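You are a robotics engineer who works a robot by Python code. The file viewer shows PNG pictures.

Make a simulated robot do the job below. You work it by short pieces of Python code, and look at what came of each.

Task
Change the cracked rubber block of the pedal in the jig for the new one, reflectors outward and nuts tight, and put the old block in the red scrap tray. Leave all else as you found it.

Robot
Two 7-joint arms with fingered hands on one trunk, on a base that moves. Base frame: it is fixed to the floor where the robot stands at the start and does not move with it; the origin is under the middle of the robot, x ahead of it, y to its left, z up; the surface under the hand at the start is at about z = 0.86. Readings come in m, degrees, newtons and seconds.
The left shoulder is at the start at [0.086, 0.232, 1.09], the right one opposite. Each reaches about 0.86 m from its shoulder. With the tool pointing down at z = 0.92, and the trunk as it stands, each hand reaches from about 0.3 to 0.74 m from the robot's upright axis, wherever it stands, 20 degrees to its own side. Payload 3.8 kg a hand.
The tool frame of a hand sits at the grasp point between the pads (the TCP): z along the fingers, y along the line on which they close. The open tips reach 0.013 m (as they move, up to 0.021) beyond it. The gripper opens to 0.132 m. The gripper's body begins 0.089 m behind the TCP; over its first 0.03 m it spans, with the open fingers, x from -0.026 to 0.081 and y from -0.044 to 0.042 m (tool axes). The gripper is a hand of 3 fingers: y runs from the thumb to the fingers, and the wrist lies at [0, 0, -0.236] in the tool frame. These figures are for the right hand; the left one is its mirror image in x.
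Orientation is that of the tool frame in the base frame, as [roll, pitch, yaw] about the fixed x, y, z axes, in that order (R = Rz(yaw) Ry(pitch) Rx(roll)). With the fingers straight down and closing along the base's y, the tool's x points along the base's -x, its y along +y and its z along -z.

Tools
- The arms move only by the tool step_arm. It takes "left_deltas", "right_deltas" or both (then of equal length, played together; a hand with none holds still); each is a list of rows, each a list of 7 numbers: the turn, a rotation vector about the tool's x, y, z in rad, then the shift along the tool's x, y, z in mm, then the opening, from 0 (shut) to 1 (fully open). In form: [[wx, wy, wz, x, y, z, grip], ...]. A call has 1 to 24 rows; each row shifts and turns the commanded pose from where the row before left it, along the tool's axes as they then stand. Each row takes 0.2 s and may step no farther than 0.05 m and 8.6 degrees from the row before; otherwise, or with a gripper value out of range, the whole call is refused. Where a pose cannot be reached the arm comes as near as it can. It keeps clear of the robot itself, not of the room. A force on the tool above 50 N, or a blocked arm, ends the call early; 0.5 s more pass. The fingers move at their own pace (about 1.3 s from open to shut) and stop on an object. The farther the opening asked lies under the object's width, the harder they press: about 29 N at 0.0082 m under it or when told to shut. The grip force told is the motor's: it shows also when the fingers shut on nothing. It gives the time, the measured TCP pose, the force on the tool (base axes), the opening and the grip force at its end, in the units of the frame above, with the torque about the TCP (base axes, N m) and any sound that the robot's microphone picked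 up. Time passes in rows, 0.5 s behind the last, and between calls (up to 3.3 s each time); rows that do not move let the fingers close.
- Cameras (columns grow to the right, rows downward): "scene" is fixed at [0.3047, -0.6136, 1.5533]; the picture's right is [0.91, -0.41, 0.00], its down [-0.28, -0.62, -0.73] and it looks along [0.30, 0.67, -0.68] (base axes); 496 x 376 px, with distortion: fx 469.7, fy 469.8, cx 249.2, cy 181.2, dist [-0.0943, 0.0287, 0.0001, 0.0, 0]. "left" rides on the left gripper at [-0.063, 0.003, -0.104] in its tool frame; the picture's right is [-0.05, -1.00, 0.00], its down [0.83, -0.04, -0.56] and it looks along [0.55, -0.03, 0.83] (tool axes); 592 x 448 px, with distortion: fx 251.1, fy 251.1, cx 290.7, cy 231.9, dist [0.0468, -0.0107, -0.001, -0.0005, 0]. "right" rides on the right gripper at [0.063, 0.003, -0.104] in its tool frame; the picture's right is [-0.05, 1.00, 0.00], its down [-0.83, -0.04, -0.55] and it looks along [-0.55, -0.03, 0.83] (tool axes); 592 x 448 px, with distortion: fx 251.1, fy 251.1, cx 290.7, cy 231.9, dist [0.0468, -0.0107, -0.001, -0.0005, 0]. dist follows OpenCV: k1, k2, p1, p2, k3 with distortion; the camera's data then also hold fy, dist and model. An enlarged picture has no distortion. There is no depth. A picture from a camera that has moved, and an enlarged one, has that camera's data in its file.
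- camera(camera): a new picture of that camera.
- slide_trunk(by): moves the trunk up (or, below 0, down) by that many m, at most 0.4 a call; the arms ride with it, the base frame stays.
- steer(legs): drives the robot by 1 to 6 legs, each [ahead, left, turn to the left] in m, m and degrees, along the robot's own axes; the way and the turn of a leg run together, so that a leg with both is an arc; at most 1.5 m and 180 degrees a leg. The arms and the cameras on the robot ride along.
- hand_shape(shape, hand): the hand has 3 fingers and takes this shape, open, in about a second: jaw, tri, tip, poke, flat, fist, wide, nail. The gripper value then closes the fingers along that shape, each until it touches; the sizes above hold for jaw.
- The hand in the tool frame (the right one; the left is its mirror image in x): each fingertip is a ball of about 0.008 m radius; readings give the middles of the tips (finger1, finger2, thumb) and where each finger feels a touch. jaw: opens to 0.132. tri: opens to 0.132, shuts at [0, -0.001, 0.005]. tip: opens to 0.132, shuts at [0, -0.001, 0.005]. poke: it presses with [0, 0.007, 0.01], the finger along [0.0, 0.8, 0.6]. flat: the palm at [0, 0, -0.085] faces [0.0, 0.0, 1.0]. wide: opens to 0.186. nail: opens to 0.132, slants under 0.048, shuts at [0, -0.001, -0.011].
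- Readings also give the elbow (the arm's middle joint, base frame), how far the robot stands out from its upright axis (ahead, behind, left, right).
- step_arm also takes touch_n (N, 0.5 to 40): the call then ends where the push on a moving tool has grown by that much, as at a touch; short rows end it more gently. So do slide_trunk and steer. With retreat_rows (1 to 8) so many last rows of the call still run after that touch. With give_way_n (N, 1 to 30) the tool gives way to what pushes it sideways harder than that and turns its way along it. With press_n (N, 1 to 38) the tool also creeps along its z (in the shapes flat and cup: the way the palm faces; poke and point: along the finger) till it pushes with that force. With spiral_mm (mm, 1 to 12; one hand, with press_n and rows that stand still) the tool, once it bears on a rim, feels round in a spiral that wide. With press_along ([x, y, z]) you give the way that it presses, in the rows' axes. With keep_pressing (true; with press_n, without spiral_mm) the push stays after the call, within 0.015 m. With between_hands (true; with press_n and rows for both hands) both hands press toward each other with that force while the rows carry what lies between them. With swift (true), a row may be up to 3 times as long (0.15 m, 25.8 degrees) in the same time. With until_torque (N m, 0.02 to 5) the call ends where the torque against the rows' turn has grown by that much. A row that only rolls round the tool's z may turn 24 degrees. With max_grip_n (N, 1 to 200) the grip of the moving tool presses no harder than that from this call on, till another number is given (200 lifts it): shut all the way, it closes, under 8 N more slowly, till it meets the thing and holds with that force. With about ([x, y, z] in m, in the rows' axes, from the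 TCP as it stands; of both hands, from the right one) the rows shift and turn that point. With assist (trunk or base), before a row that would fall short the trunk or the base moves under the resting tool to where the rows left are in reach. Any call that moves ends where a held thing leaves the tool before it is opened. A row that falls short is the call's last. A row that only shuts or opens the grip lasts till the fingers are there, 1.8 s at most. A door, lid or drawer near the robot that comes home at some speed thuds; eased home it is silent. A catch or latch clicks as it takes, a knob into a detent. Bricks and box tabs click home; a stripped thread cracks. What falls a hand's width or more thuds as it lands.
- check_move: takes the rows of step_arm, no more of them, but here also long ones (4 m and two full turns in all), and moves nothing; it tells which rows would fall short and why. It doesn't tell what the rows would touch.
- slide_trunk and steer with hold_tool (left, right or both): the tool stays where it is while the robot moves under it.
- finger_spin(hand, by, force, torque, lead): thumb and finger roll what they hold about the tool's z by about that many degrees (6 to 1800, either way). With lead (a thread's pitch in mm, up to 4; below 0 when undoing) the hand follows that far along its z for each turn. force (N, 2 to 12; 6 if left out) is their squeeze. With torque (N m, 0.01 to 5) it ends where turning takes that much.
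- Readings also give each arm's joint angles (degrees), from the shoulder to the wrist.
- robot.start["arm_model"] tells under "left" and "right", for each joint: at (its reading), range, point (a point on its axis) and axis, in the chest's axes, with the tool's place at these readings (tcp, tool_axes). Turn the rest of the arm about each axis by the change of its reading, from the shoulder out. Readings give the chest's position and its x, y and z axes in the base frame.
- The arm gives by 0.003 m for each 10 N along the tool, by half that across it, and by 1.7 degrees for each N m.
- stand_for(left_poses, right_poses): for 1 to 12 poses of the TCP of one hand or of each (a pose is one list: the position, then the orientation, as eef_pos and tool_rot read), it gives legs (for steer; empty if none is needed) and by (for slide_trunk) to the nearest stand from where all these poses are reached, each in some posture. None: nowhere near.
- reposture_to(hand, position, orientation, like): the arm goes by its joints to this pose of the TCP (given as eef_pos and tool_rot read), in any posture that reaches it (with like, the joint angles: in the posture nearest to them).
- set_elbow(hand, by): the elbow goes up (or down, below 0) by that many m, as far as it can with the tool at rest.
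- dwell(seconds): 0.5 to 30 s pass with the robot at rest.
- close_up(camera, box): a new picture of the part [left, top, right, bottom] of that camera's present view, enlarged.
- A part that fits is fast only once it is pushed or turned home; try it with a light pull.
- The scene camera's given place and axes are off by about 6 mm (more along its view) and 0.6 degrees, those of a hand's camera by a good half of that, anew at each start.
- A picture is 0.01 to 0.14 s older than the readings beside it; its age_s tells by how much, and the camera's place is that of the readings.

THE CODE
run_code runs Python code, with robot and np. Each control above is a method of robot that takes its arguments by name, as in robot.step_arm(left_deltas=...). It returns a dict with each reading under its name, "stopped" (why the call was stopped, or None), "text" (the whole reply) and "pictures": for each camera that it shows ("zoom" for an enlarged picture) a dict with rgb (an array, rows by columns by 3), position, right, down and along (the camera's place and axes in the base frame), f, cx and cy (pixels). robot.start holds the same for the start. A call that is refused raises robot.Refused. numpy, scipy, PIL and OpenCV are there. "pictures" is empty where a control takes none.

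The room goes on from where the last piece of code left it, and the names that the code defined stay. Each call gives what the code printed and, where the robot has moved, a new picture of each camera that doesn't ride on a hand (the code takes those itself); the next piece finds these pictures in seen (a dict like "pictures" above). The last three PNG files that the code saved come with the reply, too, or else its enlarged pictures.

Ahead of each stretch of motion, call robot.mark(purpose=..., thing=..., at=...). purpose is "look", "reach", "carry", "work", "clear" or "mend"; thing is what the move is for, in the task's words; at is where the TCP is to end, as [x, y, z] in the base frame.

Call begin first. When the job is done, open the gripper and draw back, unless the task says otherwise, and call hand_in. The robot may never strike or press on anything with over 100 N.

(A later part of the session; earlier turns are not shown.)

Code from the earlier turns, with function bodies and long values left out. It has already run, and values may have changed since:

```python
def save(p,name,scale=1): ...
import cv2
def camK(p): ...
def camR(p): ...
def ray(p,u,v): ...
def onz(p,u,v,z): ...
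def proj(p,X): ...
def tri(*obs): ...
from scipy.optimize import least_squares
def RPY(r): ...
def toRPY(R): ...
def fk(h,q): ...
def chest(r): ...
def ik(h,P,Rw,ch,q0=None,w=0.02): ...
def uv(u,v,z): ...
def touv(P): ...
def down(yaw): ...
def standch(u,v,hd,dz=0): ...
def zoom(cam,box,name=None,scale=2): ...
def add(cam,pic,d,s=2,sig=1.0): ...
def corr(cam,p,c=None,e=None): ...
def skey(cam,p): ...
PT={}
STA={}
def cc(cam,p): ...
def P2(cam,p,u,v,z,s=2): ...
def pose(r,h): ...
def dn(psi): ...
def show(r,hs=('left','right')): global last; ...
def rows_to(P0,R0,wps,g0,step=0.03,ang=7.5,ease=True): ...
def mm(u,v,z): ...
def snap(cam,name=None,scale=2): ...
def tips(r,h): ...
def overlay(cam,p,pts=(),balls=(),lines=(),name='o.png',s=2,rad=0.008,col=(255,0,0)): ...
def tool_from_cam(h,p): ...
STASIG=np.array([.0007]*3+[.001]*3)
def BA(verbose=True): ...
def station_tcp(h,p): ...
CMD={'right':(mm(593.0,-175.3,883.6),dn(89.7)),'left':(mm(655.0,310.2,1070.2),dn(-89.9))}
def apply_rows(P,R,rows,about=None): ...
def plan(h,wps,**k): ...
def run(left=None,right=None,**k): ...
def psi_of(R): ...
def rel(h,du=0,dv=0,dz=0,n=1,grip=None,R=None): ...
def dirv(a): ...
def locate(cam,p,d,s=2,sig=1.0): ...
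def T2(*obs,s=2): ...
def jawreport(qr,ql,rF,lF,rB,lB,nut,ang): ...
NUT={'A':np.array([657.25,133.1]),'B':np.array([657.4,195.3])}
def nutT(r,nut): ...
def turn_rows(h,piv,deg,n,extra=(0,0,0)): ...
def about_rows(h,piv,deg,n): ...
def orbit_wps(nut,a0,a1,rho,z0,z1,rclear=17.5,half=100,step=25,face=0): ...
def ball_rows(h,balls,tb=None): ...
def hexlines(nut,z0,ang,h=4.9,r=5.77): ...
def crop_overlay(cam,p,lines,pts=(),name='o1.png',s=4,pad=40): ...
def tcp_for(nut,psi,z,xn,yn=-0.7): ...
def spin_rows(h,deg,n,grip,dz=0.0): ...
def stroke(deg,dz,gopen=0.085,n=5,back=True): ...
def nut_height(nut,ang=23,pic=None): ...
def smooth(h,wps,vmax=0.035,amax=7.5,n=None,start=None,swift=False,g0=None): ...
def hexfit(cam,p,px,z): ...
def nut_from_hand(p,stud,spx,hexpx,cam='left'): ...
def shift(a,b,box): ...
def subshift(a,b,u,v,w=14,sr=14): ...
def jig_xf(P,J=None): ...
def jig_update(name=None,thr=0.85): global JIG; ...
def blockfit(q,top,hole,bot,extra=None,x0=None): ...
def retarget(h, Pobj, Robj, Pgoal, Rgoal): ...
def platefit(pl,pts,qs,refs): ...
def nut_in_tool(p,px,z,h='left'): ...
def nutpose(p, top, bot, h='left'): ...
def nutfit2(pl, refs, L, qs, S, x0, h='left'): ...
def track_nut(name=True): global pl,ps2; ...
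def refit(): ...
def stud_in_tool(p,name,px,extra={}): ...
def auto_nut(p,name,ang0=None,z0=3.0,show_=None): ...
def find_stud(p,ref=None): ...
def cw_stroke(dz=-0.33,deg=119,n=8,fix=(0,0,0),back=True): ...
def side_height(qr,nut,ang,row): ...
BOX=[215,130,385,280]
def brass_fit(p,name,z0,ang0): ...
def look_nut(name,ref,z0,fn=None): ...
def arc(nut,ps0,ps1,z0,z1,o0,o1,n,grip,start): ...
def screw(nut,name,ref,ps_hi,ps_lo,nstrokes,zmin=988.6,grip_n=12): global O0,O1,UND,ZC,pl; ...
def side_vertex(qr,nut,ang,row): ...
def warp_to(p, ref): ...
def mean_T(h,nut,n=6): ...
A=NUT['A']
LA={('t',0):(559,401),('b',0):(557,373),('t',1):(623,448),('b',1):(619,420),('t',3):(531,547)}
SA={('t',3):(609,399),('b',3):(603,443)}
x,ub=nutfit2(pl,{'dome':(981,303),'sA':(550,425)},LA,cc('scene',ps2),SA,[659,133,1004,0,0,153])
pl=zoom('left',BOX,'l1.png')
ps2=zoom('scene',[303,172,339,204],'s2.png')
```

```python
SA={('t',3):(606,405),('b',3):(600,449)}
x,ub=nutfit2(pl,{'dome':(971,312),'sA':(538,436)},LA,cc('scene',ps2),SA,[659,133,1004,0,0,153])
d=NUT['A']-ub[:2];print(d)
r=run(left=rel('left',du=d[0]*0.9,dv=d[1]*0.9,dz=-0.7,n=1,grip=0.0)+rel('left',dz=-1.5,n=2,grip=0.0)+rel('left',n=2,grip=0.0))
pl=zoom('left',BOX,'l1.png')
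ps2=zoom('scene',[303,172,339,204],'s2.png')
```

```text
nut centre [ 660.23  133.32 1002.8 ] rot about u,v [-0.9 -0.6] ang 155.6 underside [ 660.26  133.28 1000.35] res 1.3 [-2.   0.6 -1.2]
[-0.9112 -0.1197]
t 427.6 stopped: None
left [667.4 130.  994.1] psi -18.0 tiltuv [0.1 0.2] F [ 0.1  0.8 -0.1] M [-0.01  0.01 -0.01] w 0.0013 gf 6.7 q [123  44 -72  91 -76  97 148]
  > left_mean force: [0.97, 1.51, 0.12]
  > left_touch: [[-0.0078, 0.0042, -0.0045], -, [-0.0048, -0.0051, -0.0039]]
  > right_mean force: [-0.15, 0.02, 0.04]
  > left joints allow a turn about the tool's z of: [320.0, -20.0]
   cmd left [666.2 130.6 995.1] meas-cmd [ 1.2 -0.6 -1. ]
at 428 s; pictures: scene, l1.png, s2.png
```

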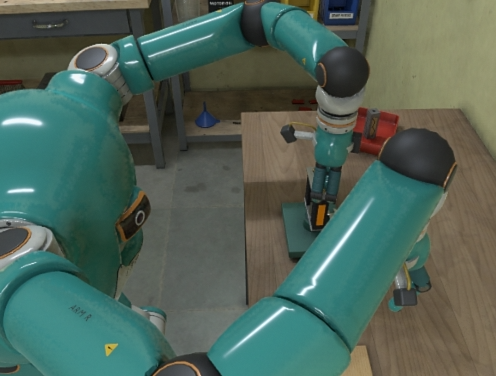

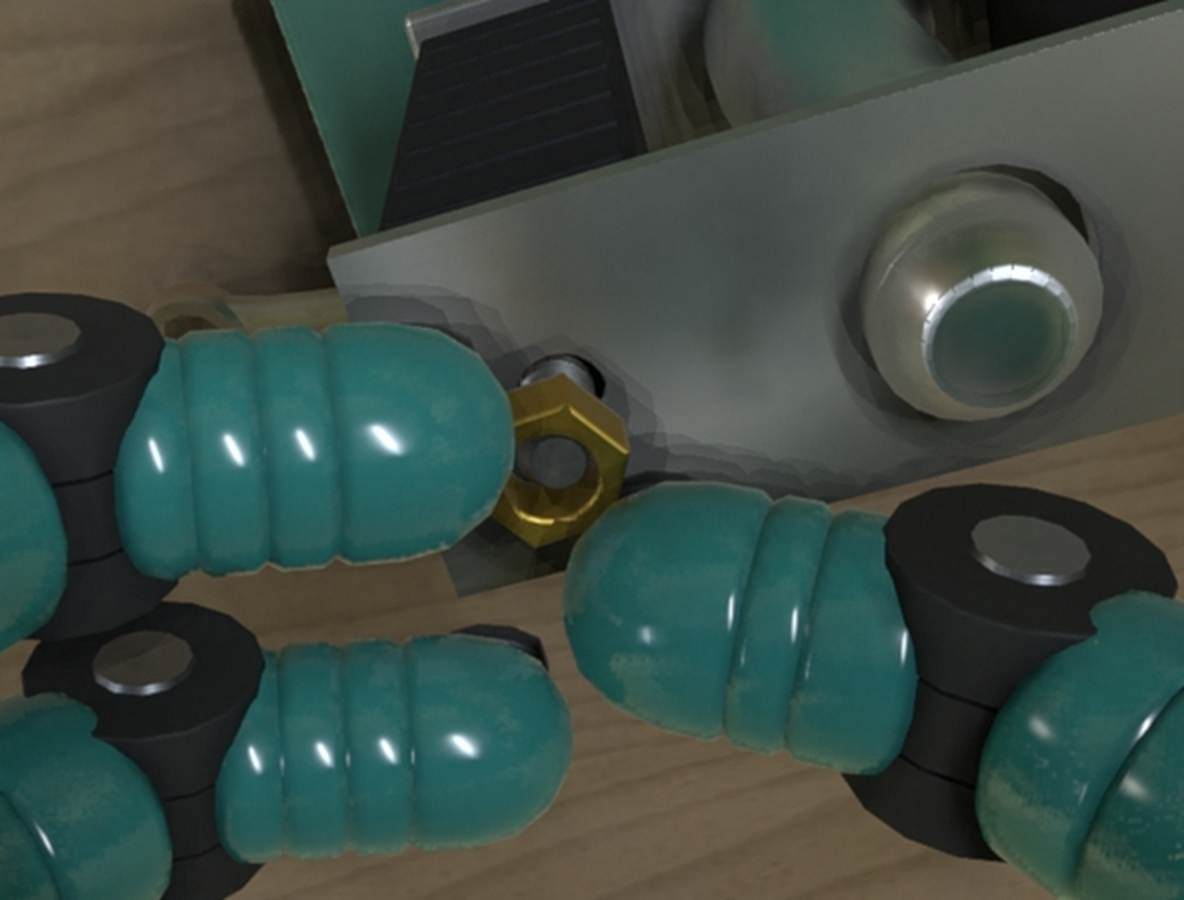

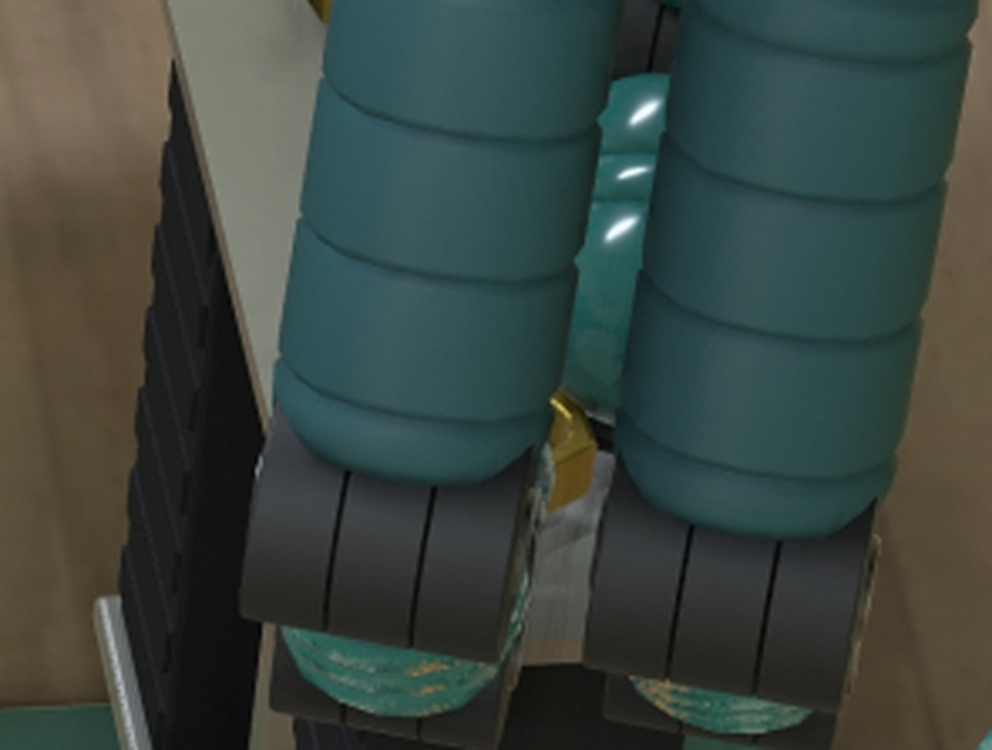

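```python
r=run(left=rel('left',du=0.15,dv=0.35,dz=-2.8,n=3,grip=0.0)+rel('left',n=2,grip=0.0))
pl=zoom('left',BOX,'l1.png')
ps2=zoom('scene',[303,172,339,204],'s2.png')
```

```text
t 428.7 stopped: None
left [667.7 131.6 992.5] psi -17.9 tiltuv [0.2 0.2] F [0.4 0.9 1.8] M [ 0.03  0.01 -0.02] w 0.0013 gf 7.2 q [123  44 -72  92 -76  97 148]
  > left_mean force: [0.25, 0.94, 1.87]
  > left_touch: [[-0.0082, 0.0048, -0.0038], -, [-0.0055, -0.005, -0.0037]]
  > right_mean force: [0.04, 0.03, -0.09]
  > left joints allow a turn about the tool's z of: [320.0, -20.0]
   cmd left [666.4 131.  992.3] meas-cmd [1.4 0.6 0.2]
at 429 s; pictures: scene, l1.png, s2.png
```

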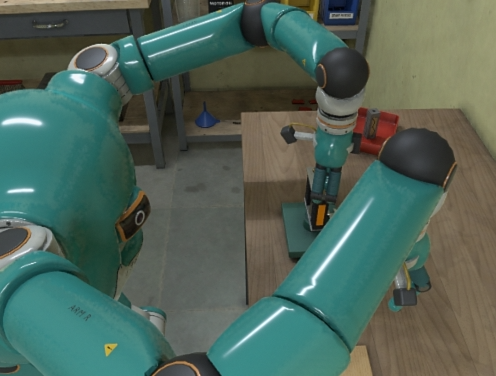

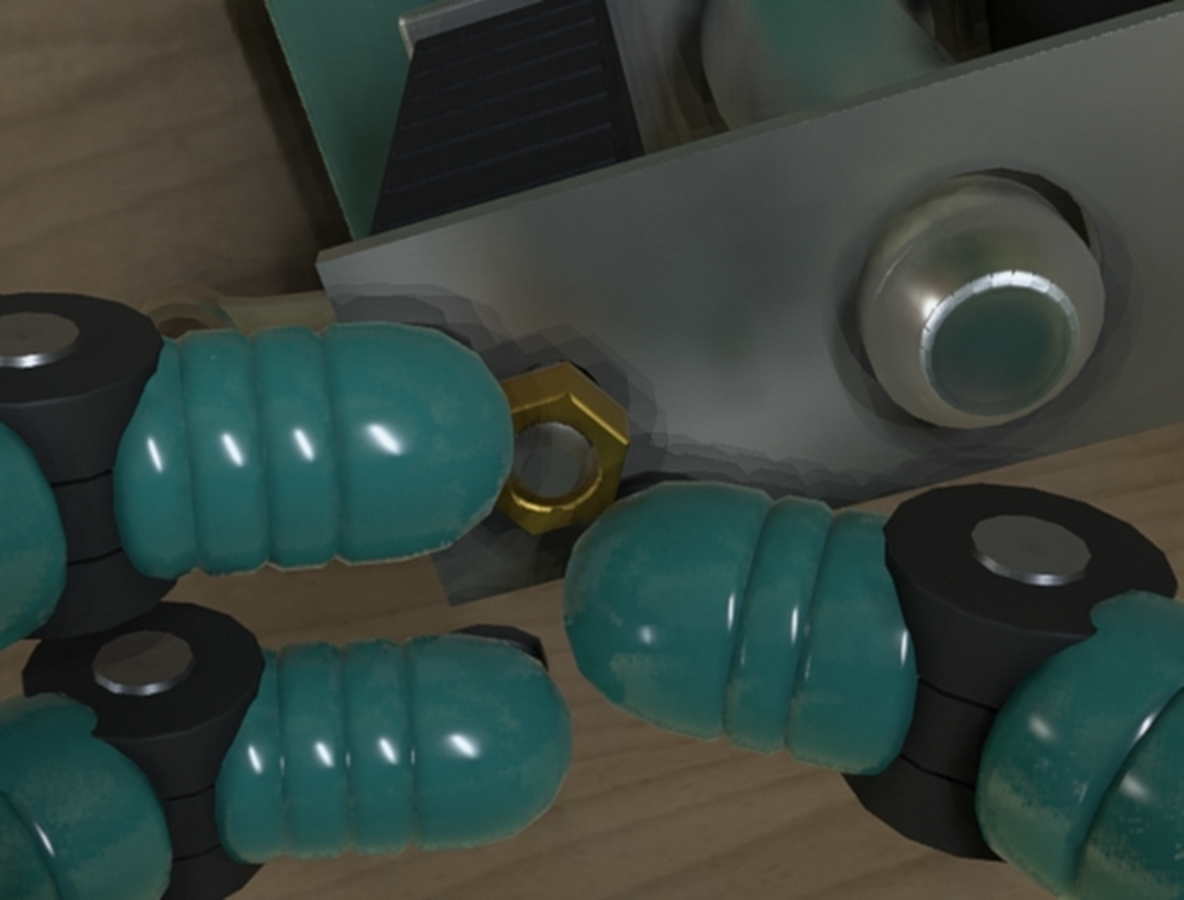

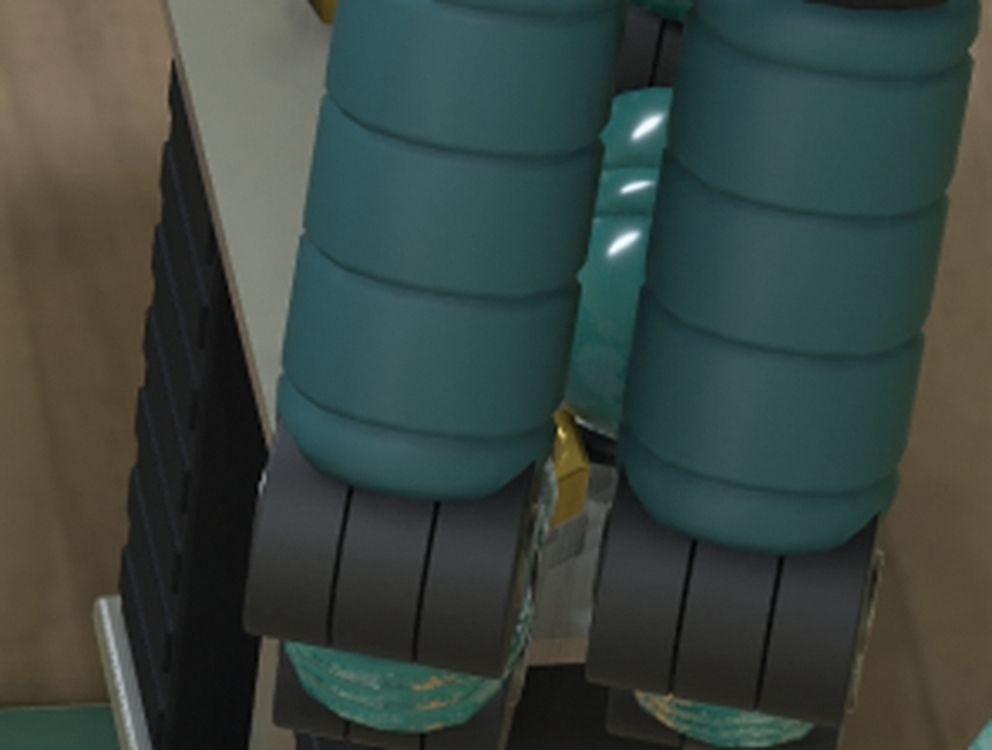

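```python
robot.mark(purpose='work',thing='nut of the new block',at=[float(x) for x in tcp_for(A,-138,989,-6,0.5)])
r=run(left=[[0]*6+[0.085],[0,0,0,-1.3,-0.5,0,0.085],[0]*6+[0.085]])
pl=zoom('left',BOX,'l1.png')
```

```text
t 430.1 stopped: None
left [666.5 130.4 991.8] psi -17.9 tiltuv [0.1 0.2] F [-0.2  0.  -0.1] M [0.05 0.02 0.03] w 0.0104 gf 0.0 q [122  44 -72  92 -76  97 149]
  > left joints allow a turn about the tool's z of: [320.0, -20.0]
   cmd left [665.3 131.9 992.3] meas-cmd [ 1.2 -1.5 -0.5]
at 430 s; pictures: scene, l1.png
```

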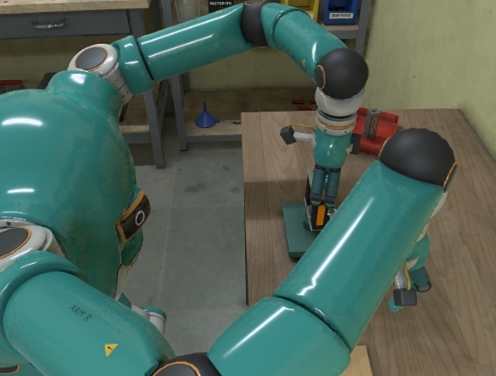

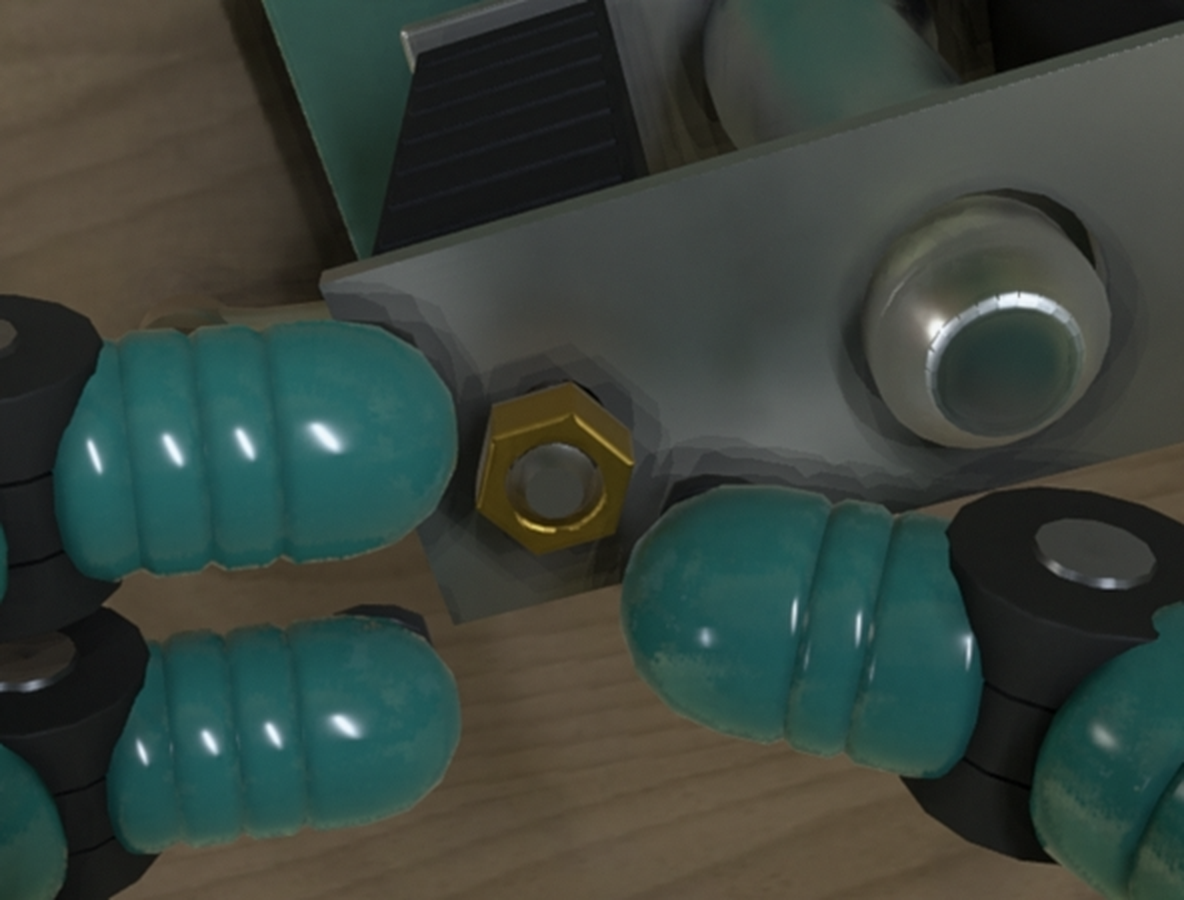

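```python
pz=zoom('left',[268,190,322,240],'l1.png')
pr=zoom('right',[305,383,350,423],'r1.png')
ps2=zoom('scene',[308,180,334,202],'s2.png')
```

```text
at 430 s; pictures: l1.png, r1.png, s2.png
```

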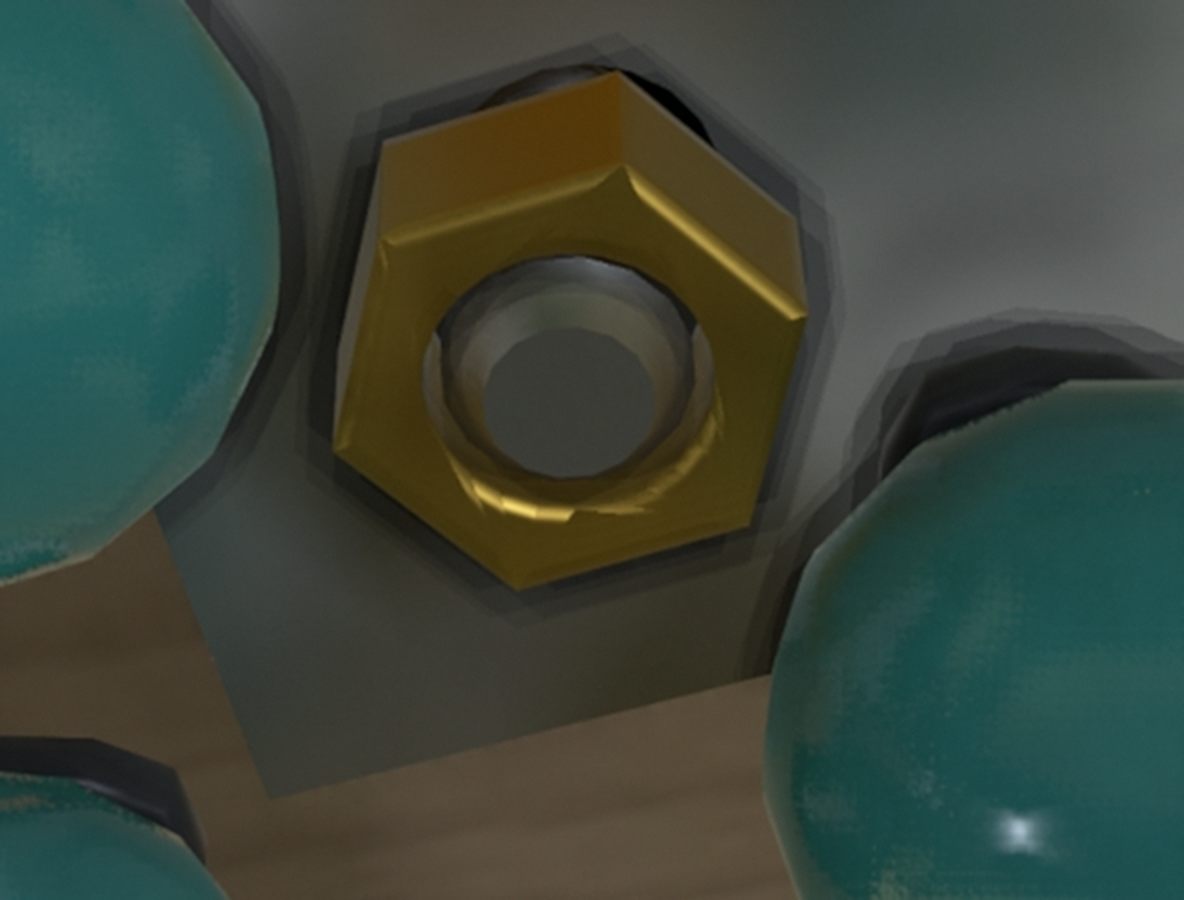

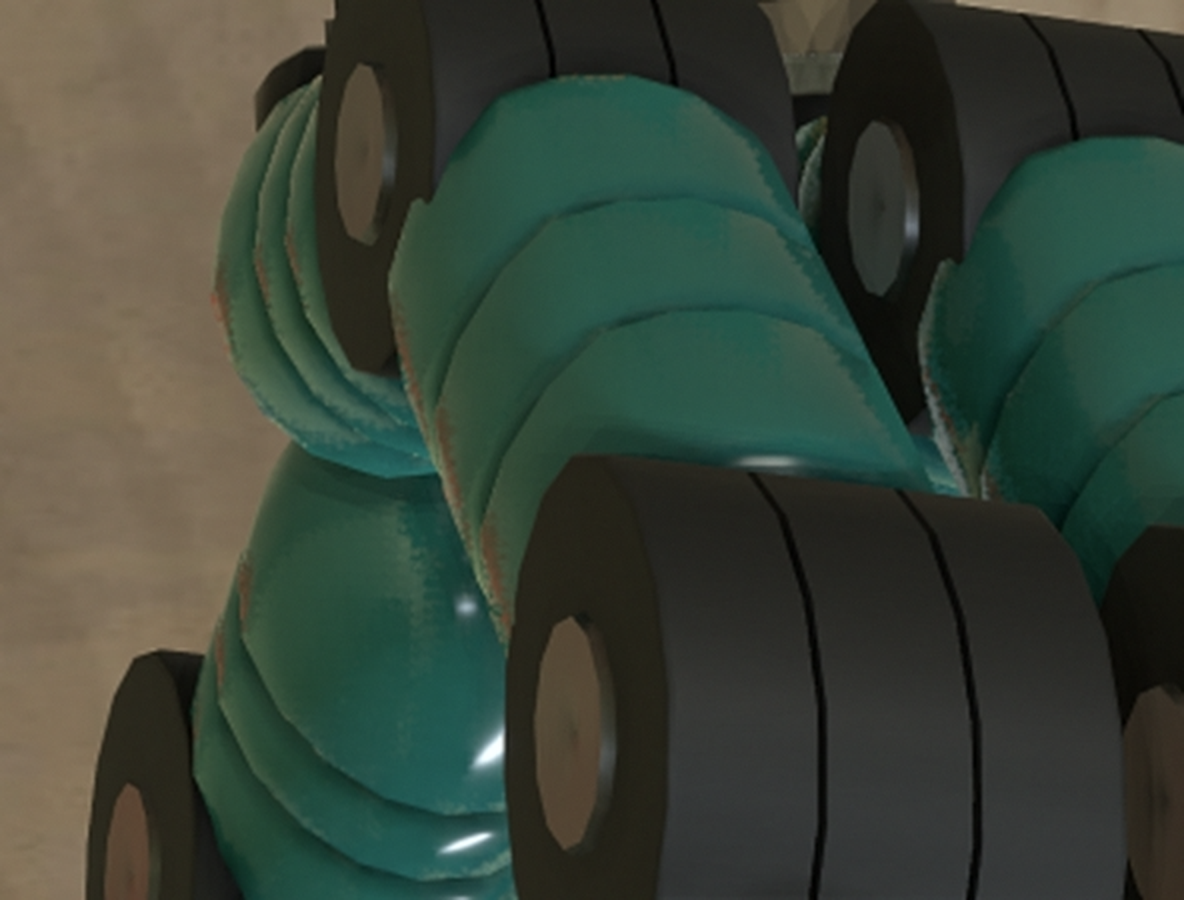

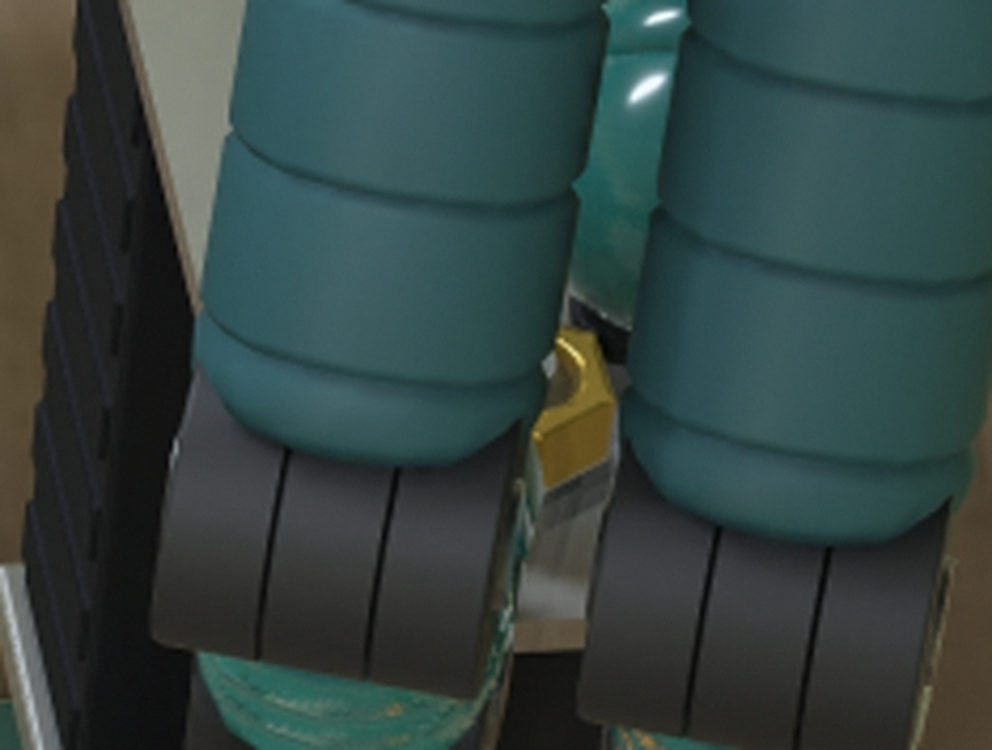

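```python
REFA=(pl,(555,493),(1005,364),(330,272))
def look_nut(name,ref,z0,fn=None):
    p=zoom('left',BOX,fn)
    d3,m1=subshift(ref[0],p,*ref[3],w=16,sr=30);d2,m2=subshift(ref[0],p,*ref[2],w=42,sr=30)
    # scale and shift from plate corner and dome; the stud's tip is as high as the dome's top
    s=1+(d2[0]-d3[0])/(ref[2][0]-ref[3][0])
    st=np.array(ref[2])+d2+(np.array(ref[1])-ref[2])*s
    t=stud_in_tool(p,name,st,{'dome':np.array(ref[2])+d2})
    hz,ang,res=brass_fit(p,name,z0,40)
    print('  match',round(m1,2),round(m2,2),'stud px',st.round(0),'nut height',round(hz,2),'angle',round(ang,1),'res',round(res,1))
    return t,hz,ang,min(m1,m2),p
t,hz,ang,mx,p=look_nut('sA',REFA,3.9)
A=NUT['A'];o=touv(CMD['left'][0]-tcp_for(A,-18,0,-6.0,0.5))*1000;print(o)
e=np.array([t[0]+5.7,(t[1]-0.6)*0.6,0])
O0=o[:2]+touv(dn(-18)@e)[:2]*0.7;O1=O0+np.array([-0.8,0.5]);ZC=o[2];UND=3.85
print(O0,O1,ZC)
screw(A,'sA',REFA,-19,-138,2)
```

```text
locate left 1.72 [-1.17  0.29 -0.07]
true tcp [665.71 130.7  990.84] -17.9 stud top in tool [-6.83 -0.39 -9.29]
  match 1.0 1.0 stud px [555. 493.] nut height 4.39 angle 32.2 res 2.4
[  0.0935   0.094  992.3   ]
[-0.5322  0.7359] [-1.3322  1.2359] 992.2999999999998
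t 433.9 stopped: None
left [656.2 128.8 991.4] psi -137.7 tiltuv [ 0.5 -0.2] F [ 3.6 -1.8  1.8] M [ 0.01  0.03 -0.04] w 0.0003 gf 11.7 q [119  43 -65  95 -80 101  32]
  > left_touch: [[-0.0074, 0.0052, -0.0034], -, [-0.005, -0.0049, -0.0034]]
  > left joints allow a turn about the tool's z of: [200.0, -140.0]
   cmd left [653.9 130.  992. ] meas-cmd [ 2.3 -1.2 -0.6]
t 436.8 stopped: None
left [665.1 132.9 991.5] psi -18.6 tiltuv [-0.1  0.1] F [-0.3 -0.5  0.1] M [-0.03 -0.01  0.  ] w 0.0112 gf 0.1 q [124  45 -73  92 -76  96 148]
  > left joints allow a turn about the tool's z of: [320.0, -20.0]
   cmd left [664.7 132.4 992. ] meas-cmd [ 0.5  0.5 -0.5]
  locate left 7.13 [-4.93 -0.13  4.72]
true tcp [661.17 130.43 996.09] -18.4 stud top in tool [-2.63 -2.01 -4.01]
  match 0.76 0.98 stud px [585. 503.] nut height 5.71 angle 40.2 res 2.6
  da -0.8 true z 996.1 want 992.9 O0 [1.85 1.07] O1 [-0.98  1.06] ZC 991.37
check
at 437 s; pictures: scene, l0.png
```

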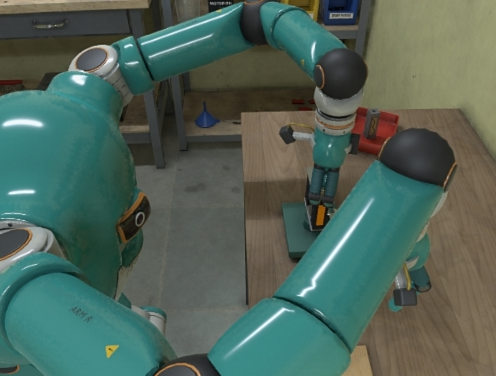

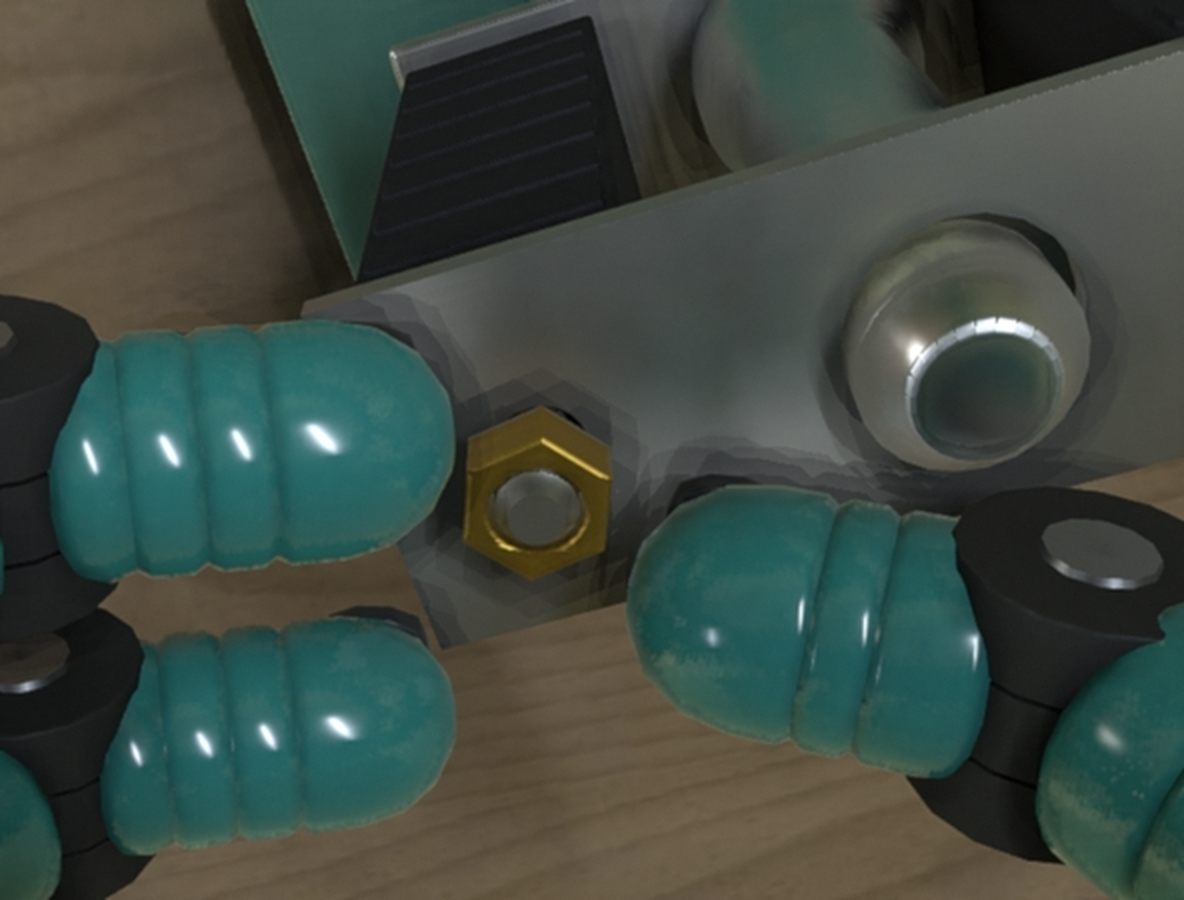

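```python
def look_nut(name,ref,z0,fn=None):
    p=zoom('left',BOX,fn);z0=z0-0.5
    d2,m2=subshift(ref[0],p,*ref[2],w=42,sr=30);dome=np.array(ref[2])+d2
    im=p['rgb'].astype(float);m=((im[...,0]-im[...,2])/(im[...,0]+im[...,2]+8))
    mask=cv2.morphologyEx((m>0.36).astype(np.uint8),cv2.MORPH_CLOSE,np.ones((3,3),np.uint8))
    n,lab,st,cen=cv2.connectedComponentsWithStats(mask)
    k=min(range(1,n),key=lambda i:np.linalg.norm(cen[i]-[272,240])+(1e3 if st[i,4]<600 else 0))
    ys,xs=np.nonzero(lab==k);X=np.c_[xs,ys]
    D=np.array([dirv(a) for a in range(0,360,10)]);sup=(X@D.T).max(0)+0.3;c=touv(PT[name])[:2]*1000
    def f(x):
        q=corr('left',p,None,x[2:])
        pr=proj(q,[mm(*(c+x[1]*dirv(x[0]+60*j)),990.6+z0+h_) for j in range(6) for h_ in (0.0,4.7)])
        return np.r_[((pr@D.T).max(0)-sup)/3,(proj(q,[PT['dome']])[0]-(dome+.5)/2+.5),x[2:]/STASIG]
    s=min((least_squares(f,np.r_[40+a,5.75,np.zeros(6)],x_scale=np.r_[1,1,np.ones(6)*1e-3]) for a in (-20,0,20)),key=lambda s:s.cost)
    STA[skey('left',p)]=s.x[2:];P,R=station_tcp('left',p);t=R.T@(PT[name]-P)*1000
    print('  true tcp',(touv(P)*1000).round(2),'stud in tool',t.round(2),'angle',round(s.x[0]%60,1),'r',round(s.x[1],2),'res',round(np.abs(s.fun[:36]).max()*3,1),'match',round(m2,2))
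    return t,z0,s.x[0]%60,m2,p
O0=np.array([-0.53,0.74]);ZC=991.97
t,hz,ang,mx,p=look_nut('sA',REFA,UND+0.5);print(UND)
pz=zoom('left',[268,198,322,248],'l1.png')
```

```text
true tcp [664.04 132.33 990.33] stud in tool [-4.77  0.67 -9.78] angle 41.0 r 5.56 res 1.9 match 0.98
3.52
at 437 s; pictures: l1.png
```

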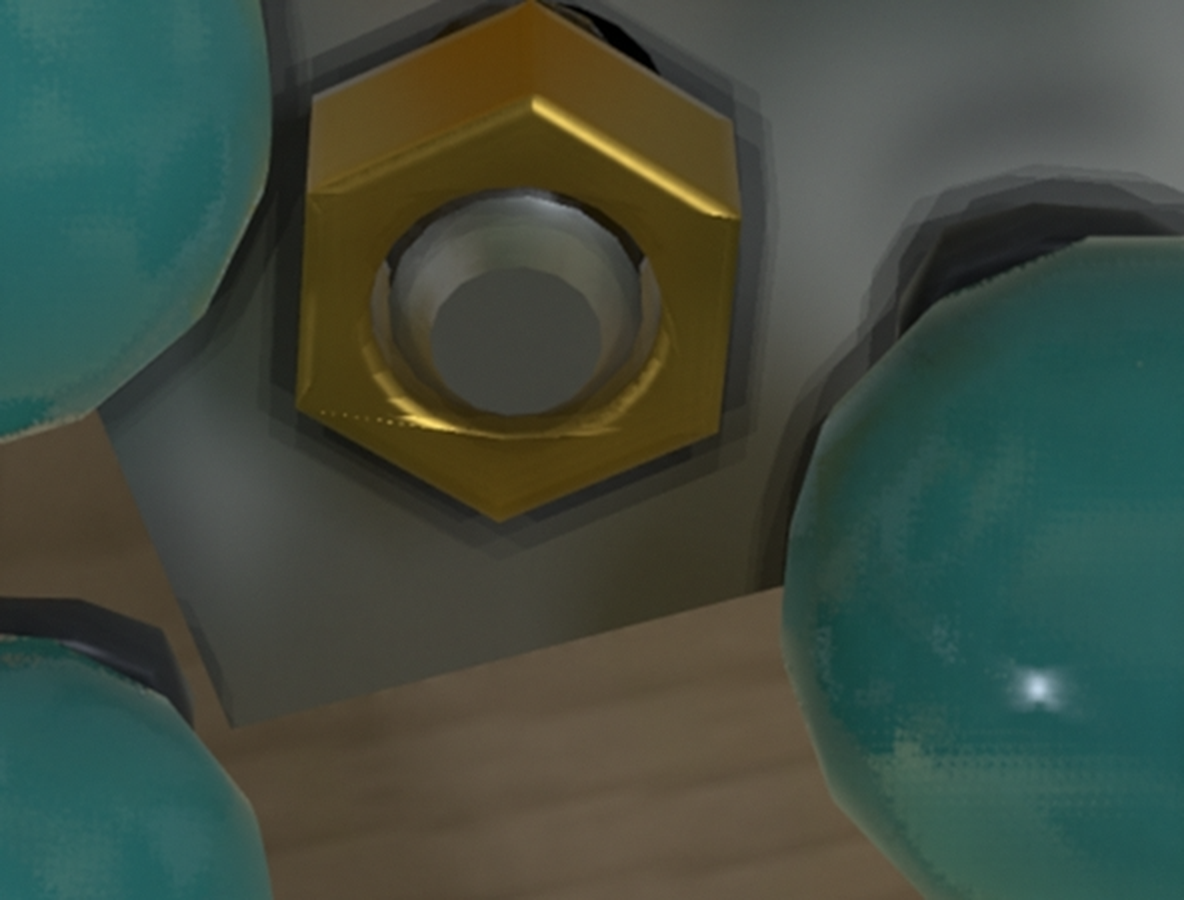

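```python
def screw(nut,name,ref,ps_hi,ps_lo,nstrokes,zmin=987.3,grip_n=12,zb=0.9):
    global O0,O1,ZC,UND,pl
    for i in range(nstrokes):
        z1=max(zmin,ZC-0.33)
        r0,st=arc(nut,ps_hi,ps_hi,ZC,ZC,O0,O0,1,0.0,CMD['left'])
        n=int(np.ceil((ps_hi-ps_lo)/8.4))
        r1,st=arc(nut,ps_hi,ps_lo,ZC,z1,O0,O1,n,0.0,st)
        r=run(left=r0+[[0]*6+[0.0]]+r1,max_grip_n=grip_n)
        F=touv(np.array(r['left_ft_force']))
        if r['stopped']: return
        O1=O1+np.clip(F[:2]*0.1,-0.4,0.4)*(np.linalg.norm(F[:2])>1.5)
        r2,st=arc(nut,ps_lo,ps_hi,z1,z1,O1,O0,6,0.085,CMD['left'])
        r=run(left=[[0]*6+[0.085]]+r2,swift=True);ZC=z1;UND-=0.33
        t,hz,ang,mx,pl=look_nut(name,ref,UND+0.5,'l%d.png'%(i%3))
        zc=1000.1+t[2];zt=0.6*(zc+zb)+0.4*r['left_eef_pos'][2]*1000
        e=np.array([t[0]+0.55*(zt-zc)+5.6,(t[1]-0.6)*0.6,0]);R=dn(ps_hi)
        O0=O0+touv(R@e)[:2]*0.55*(np.linalg.norm(e)>0.4)
        want=max(989.2,990.6+UND-1.7)
        ZC+=np.clip((want-zt)*0.5,-0.6,0.6)*(abs(want-zt)>0.5)
        da=(ang-ps_hi+30)%60-30;print('  da',round(da,1),'e',e.round(1),'z',round(zt,1),'want',round(want,1),'O0',O0.round(2),'O1',O1.round(2),'ZC',round(ZC,2),'UND',round(UND,2))
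        if abs(da)>9.5 or mx<0.6 or np.abs(e).max()>1.6: print('check');return
O0=O0+touv(dn(-19)@np.array([1.0,0,0]))[:2];ZC=992.3;UND=3.4
screw(A,'sA',REFA,-19,-138,3)
pz=zoom('left',[268,192,322,242],'l1.png')
```

```text
t 440.5 stopped: None
left [656.1 129.6 991.8] psi -137.8 tiltuv [ 0.1 -0.1] F [ 2.3 -2.4  2.9] M [-0.03 -0.01 -0.03] w 0.0003 gf 12.3 q [119  43 -65  94 -80 101  32]
  > left_touch: [[-0.0071, 0.0062, -0.0029], -, [-0.0045, -0.0032, -0.0035]]
  > left joints allow a turn about the tool's z of: [200.0, -140.0]
   cmd left [654.2 129.8 992. ] meas-cmd [ 1.8 -0.2 -0.2]
t 442.9 stopped: None
left [666.3 132.5 992.2] psi -18.4 tiltuv [-0.1  0.1] F [-0.   0.1  0. ] M [-0.02 -0.01 -0.01] w 0.0111 gf 0.1 q [123  44 -72  92 -76  97 148]
  > left joints allow a turn about the tool's z of: [320.0, -20.0]
   cmd left [665.6 132.1 992. ] meas-cmd [0.7 0.4 0.2]
  true tcp [664.84 132.41 991.26] stud in tool [-5.49  1.06 -8.86] angle 41.6 r 5.53 res 2.5 match 0.99
  da 0.6 e [0.6 0.3 0. ] z 992.2 want 992.0 O0 [0.69 0.16] O1 [-0.75  0.82] ZC 991.97 UND 3.07
t 447.4 stopped: None
left [657.1 129.  993.5] psi -138.1 tiltuv [ 0.2 -0.1] F [3.3 1.3 0.2] M [ 0.01  0.01 -0.04] w 0.0 gf 11.9 q [118  43 -65  94 -80 101  32]
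  > left_touch: [[-0.0071, 0.0068, -0.0031], -, [-0.0043, -0.0041, -0.0031]]
  > left joints allow a turn about the tool's z of: [200.0, -140.0]
   cmd left [654.5 129.6 991.6] meas-cmd [ 2.6 -0.6  1.9]
t 450.1 stopped: None
left [667.7 130.4 991.5] psi -18.2 tiltuv [-0.  -0.1] F [0.4 0.2 0.4] M [0.01 0.   0.  ] w 0.0106 gf 0.1 q [124  45 -73  92 -75  96 148]
  > left joints allow a turn about the tool's z of: [320.0, -20.0]
   cmd left [665.9 131.8 991.6] meas-cmd [ 1.8 -1.5 -0.1]
  true tcp [666.03 131.1  990.84] stud in tool [-7.01  0.17 -9.28] angle 41.3 r 5.55 res 2.3 match 0.99
  da 0.3 e [-1.  -0.3  0. ] z 991.6 want 991.6 O0 [0.23 0.47] O1 [-0.42  0.95] ZC 991.64 UND 2.74
t 454.6 stopped: None
left [655.3 128.  992.8] psi -137.8 tiltuv [-0.  -0.1] F [ 1.  -2.   3.8] M [-0.02  0.04 -0.02] w 0.0 gf 11.4 q [118  43 -65  94 -80 101  32]
  > left_touch: [[-0.0074, 0.0048, -0.0033], -, [-0.005, -0.0049, -0.0035]]
  > left joints allow a turn about the tool's z of: [200.0, -140.0]
   cmd left [654.8 129.7 991.3] meas-cmd [ 0.5 -1.7  1.5]
t 457.7 stopped: None
left [667.2 130.  990.8] psi -18.3 tiltuv [0.2 0.2] F [-0.3 -0.4  0.3] M [-0.02  0.02  0.  ] w 0.0114 gf 0.0 q [122  44 -72  92 -76  97 148]
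  > left joints allow a turn about the tool's z of: [320.0, -20.0]
   cmd left [665.4 132.1 991.3] meas-cmd [ 1.8 -2.2 -0.5]
  true tcp [664.91 131.39 991.4 ] stud in tool [-5.89  0.07 -8.71] angle 39.3 r 5.55 res 2.4 match 0.99
  da -1.7 e [-0.1 -0.3  0. ] z 991.7 want 991.3 O0 [0.23 0.47] O1 [-0.32  0.75] ZC 991.31 UND 2.41
at 458 s; pictures: scene, l0.png, l2.png, l1.png
```

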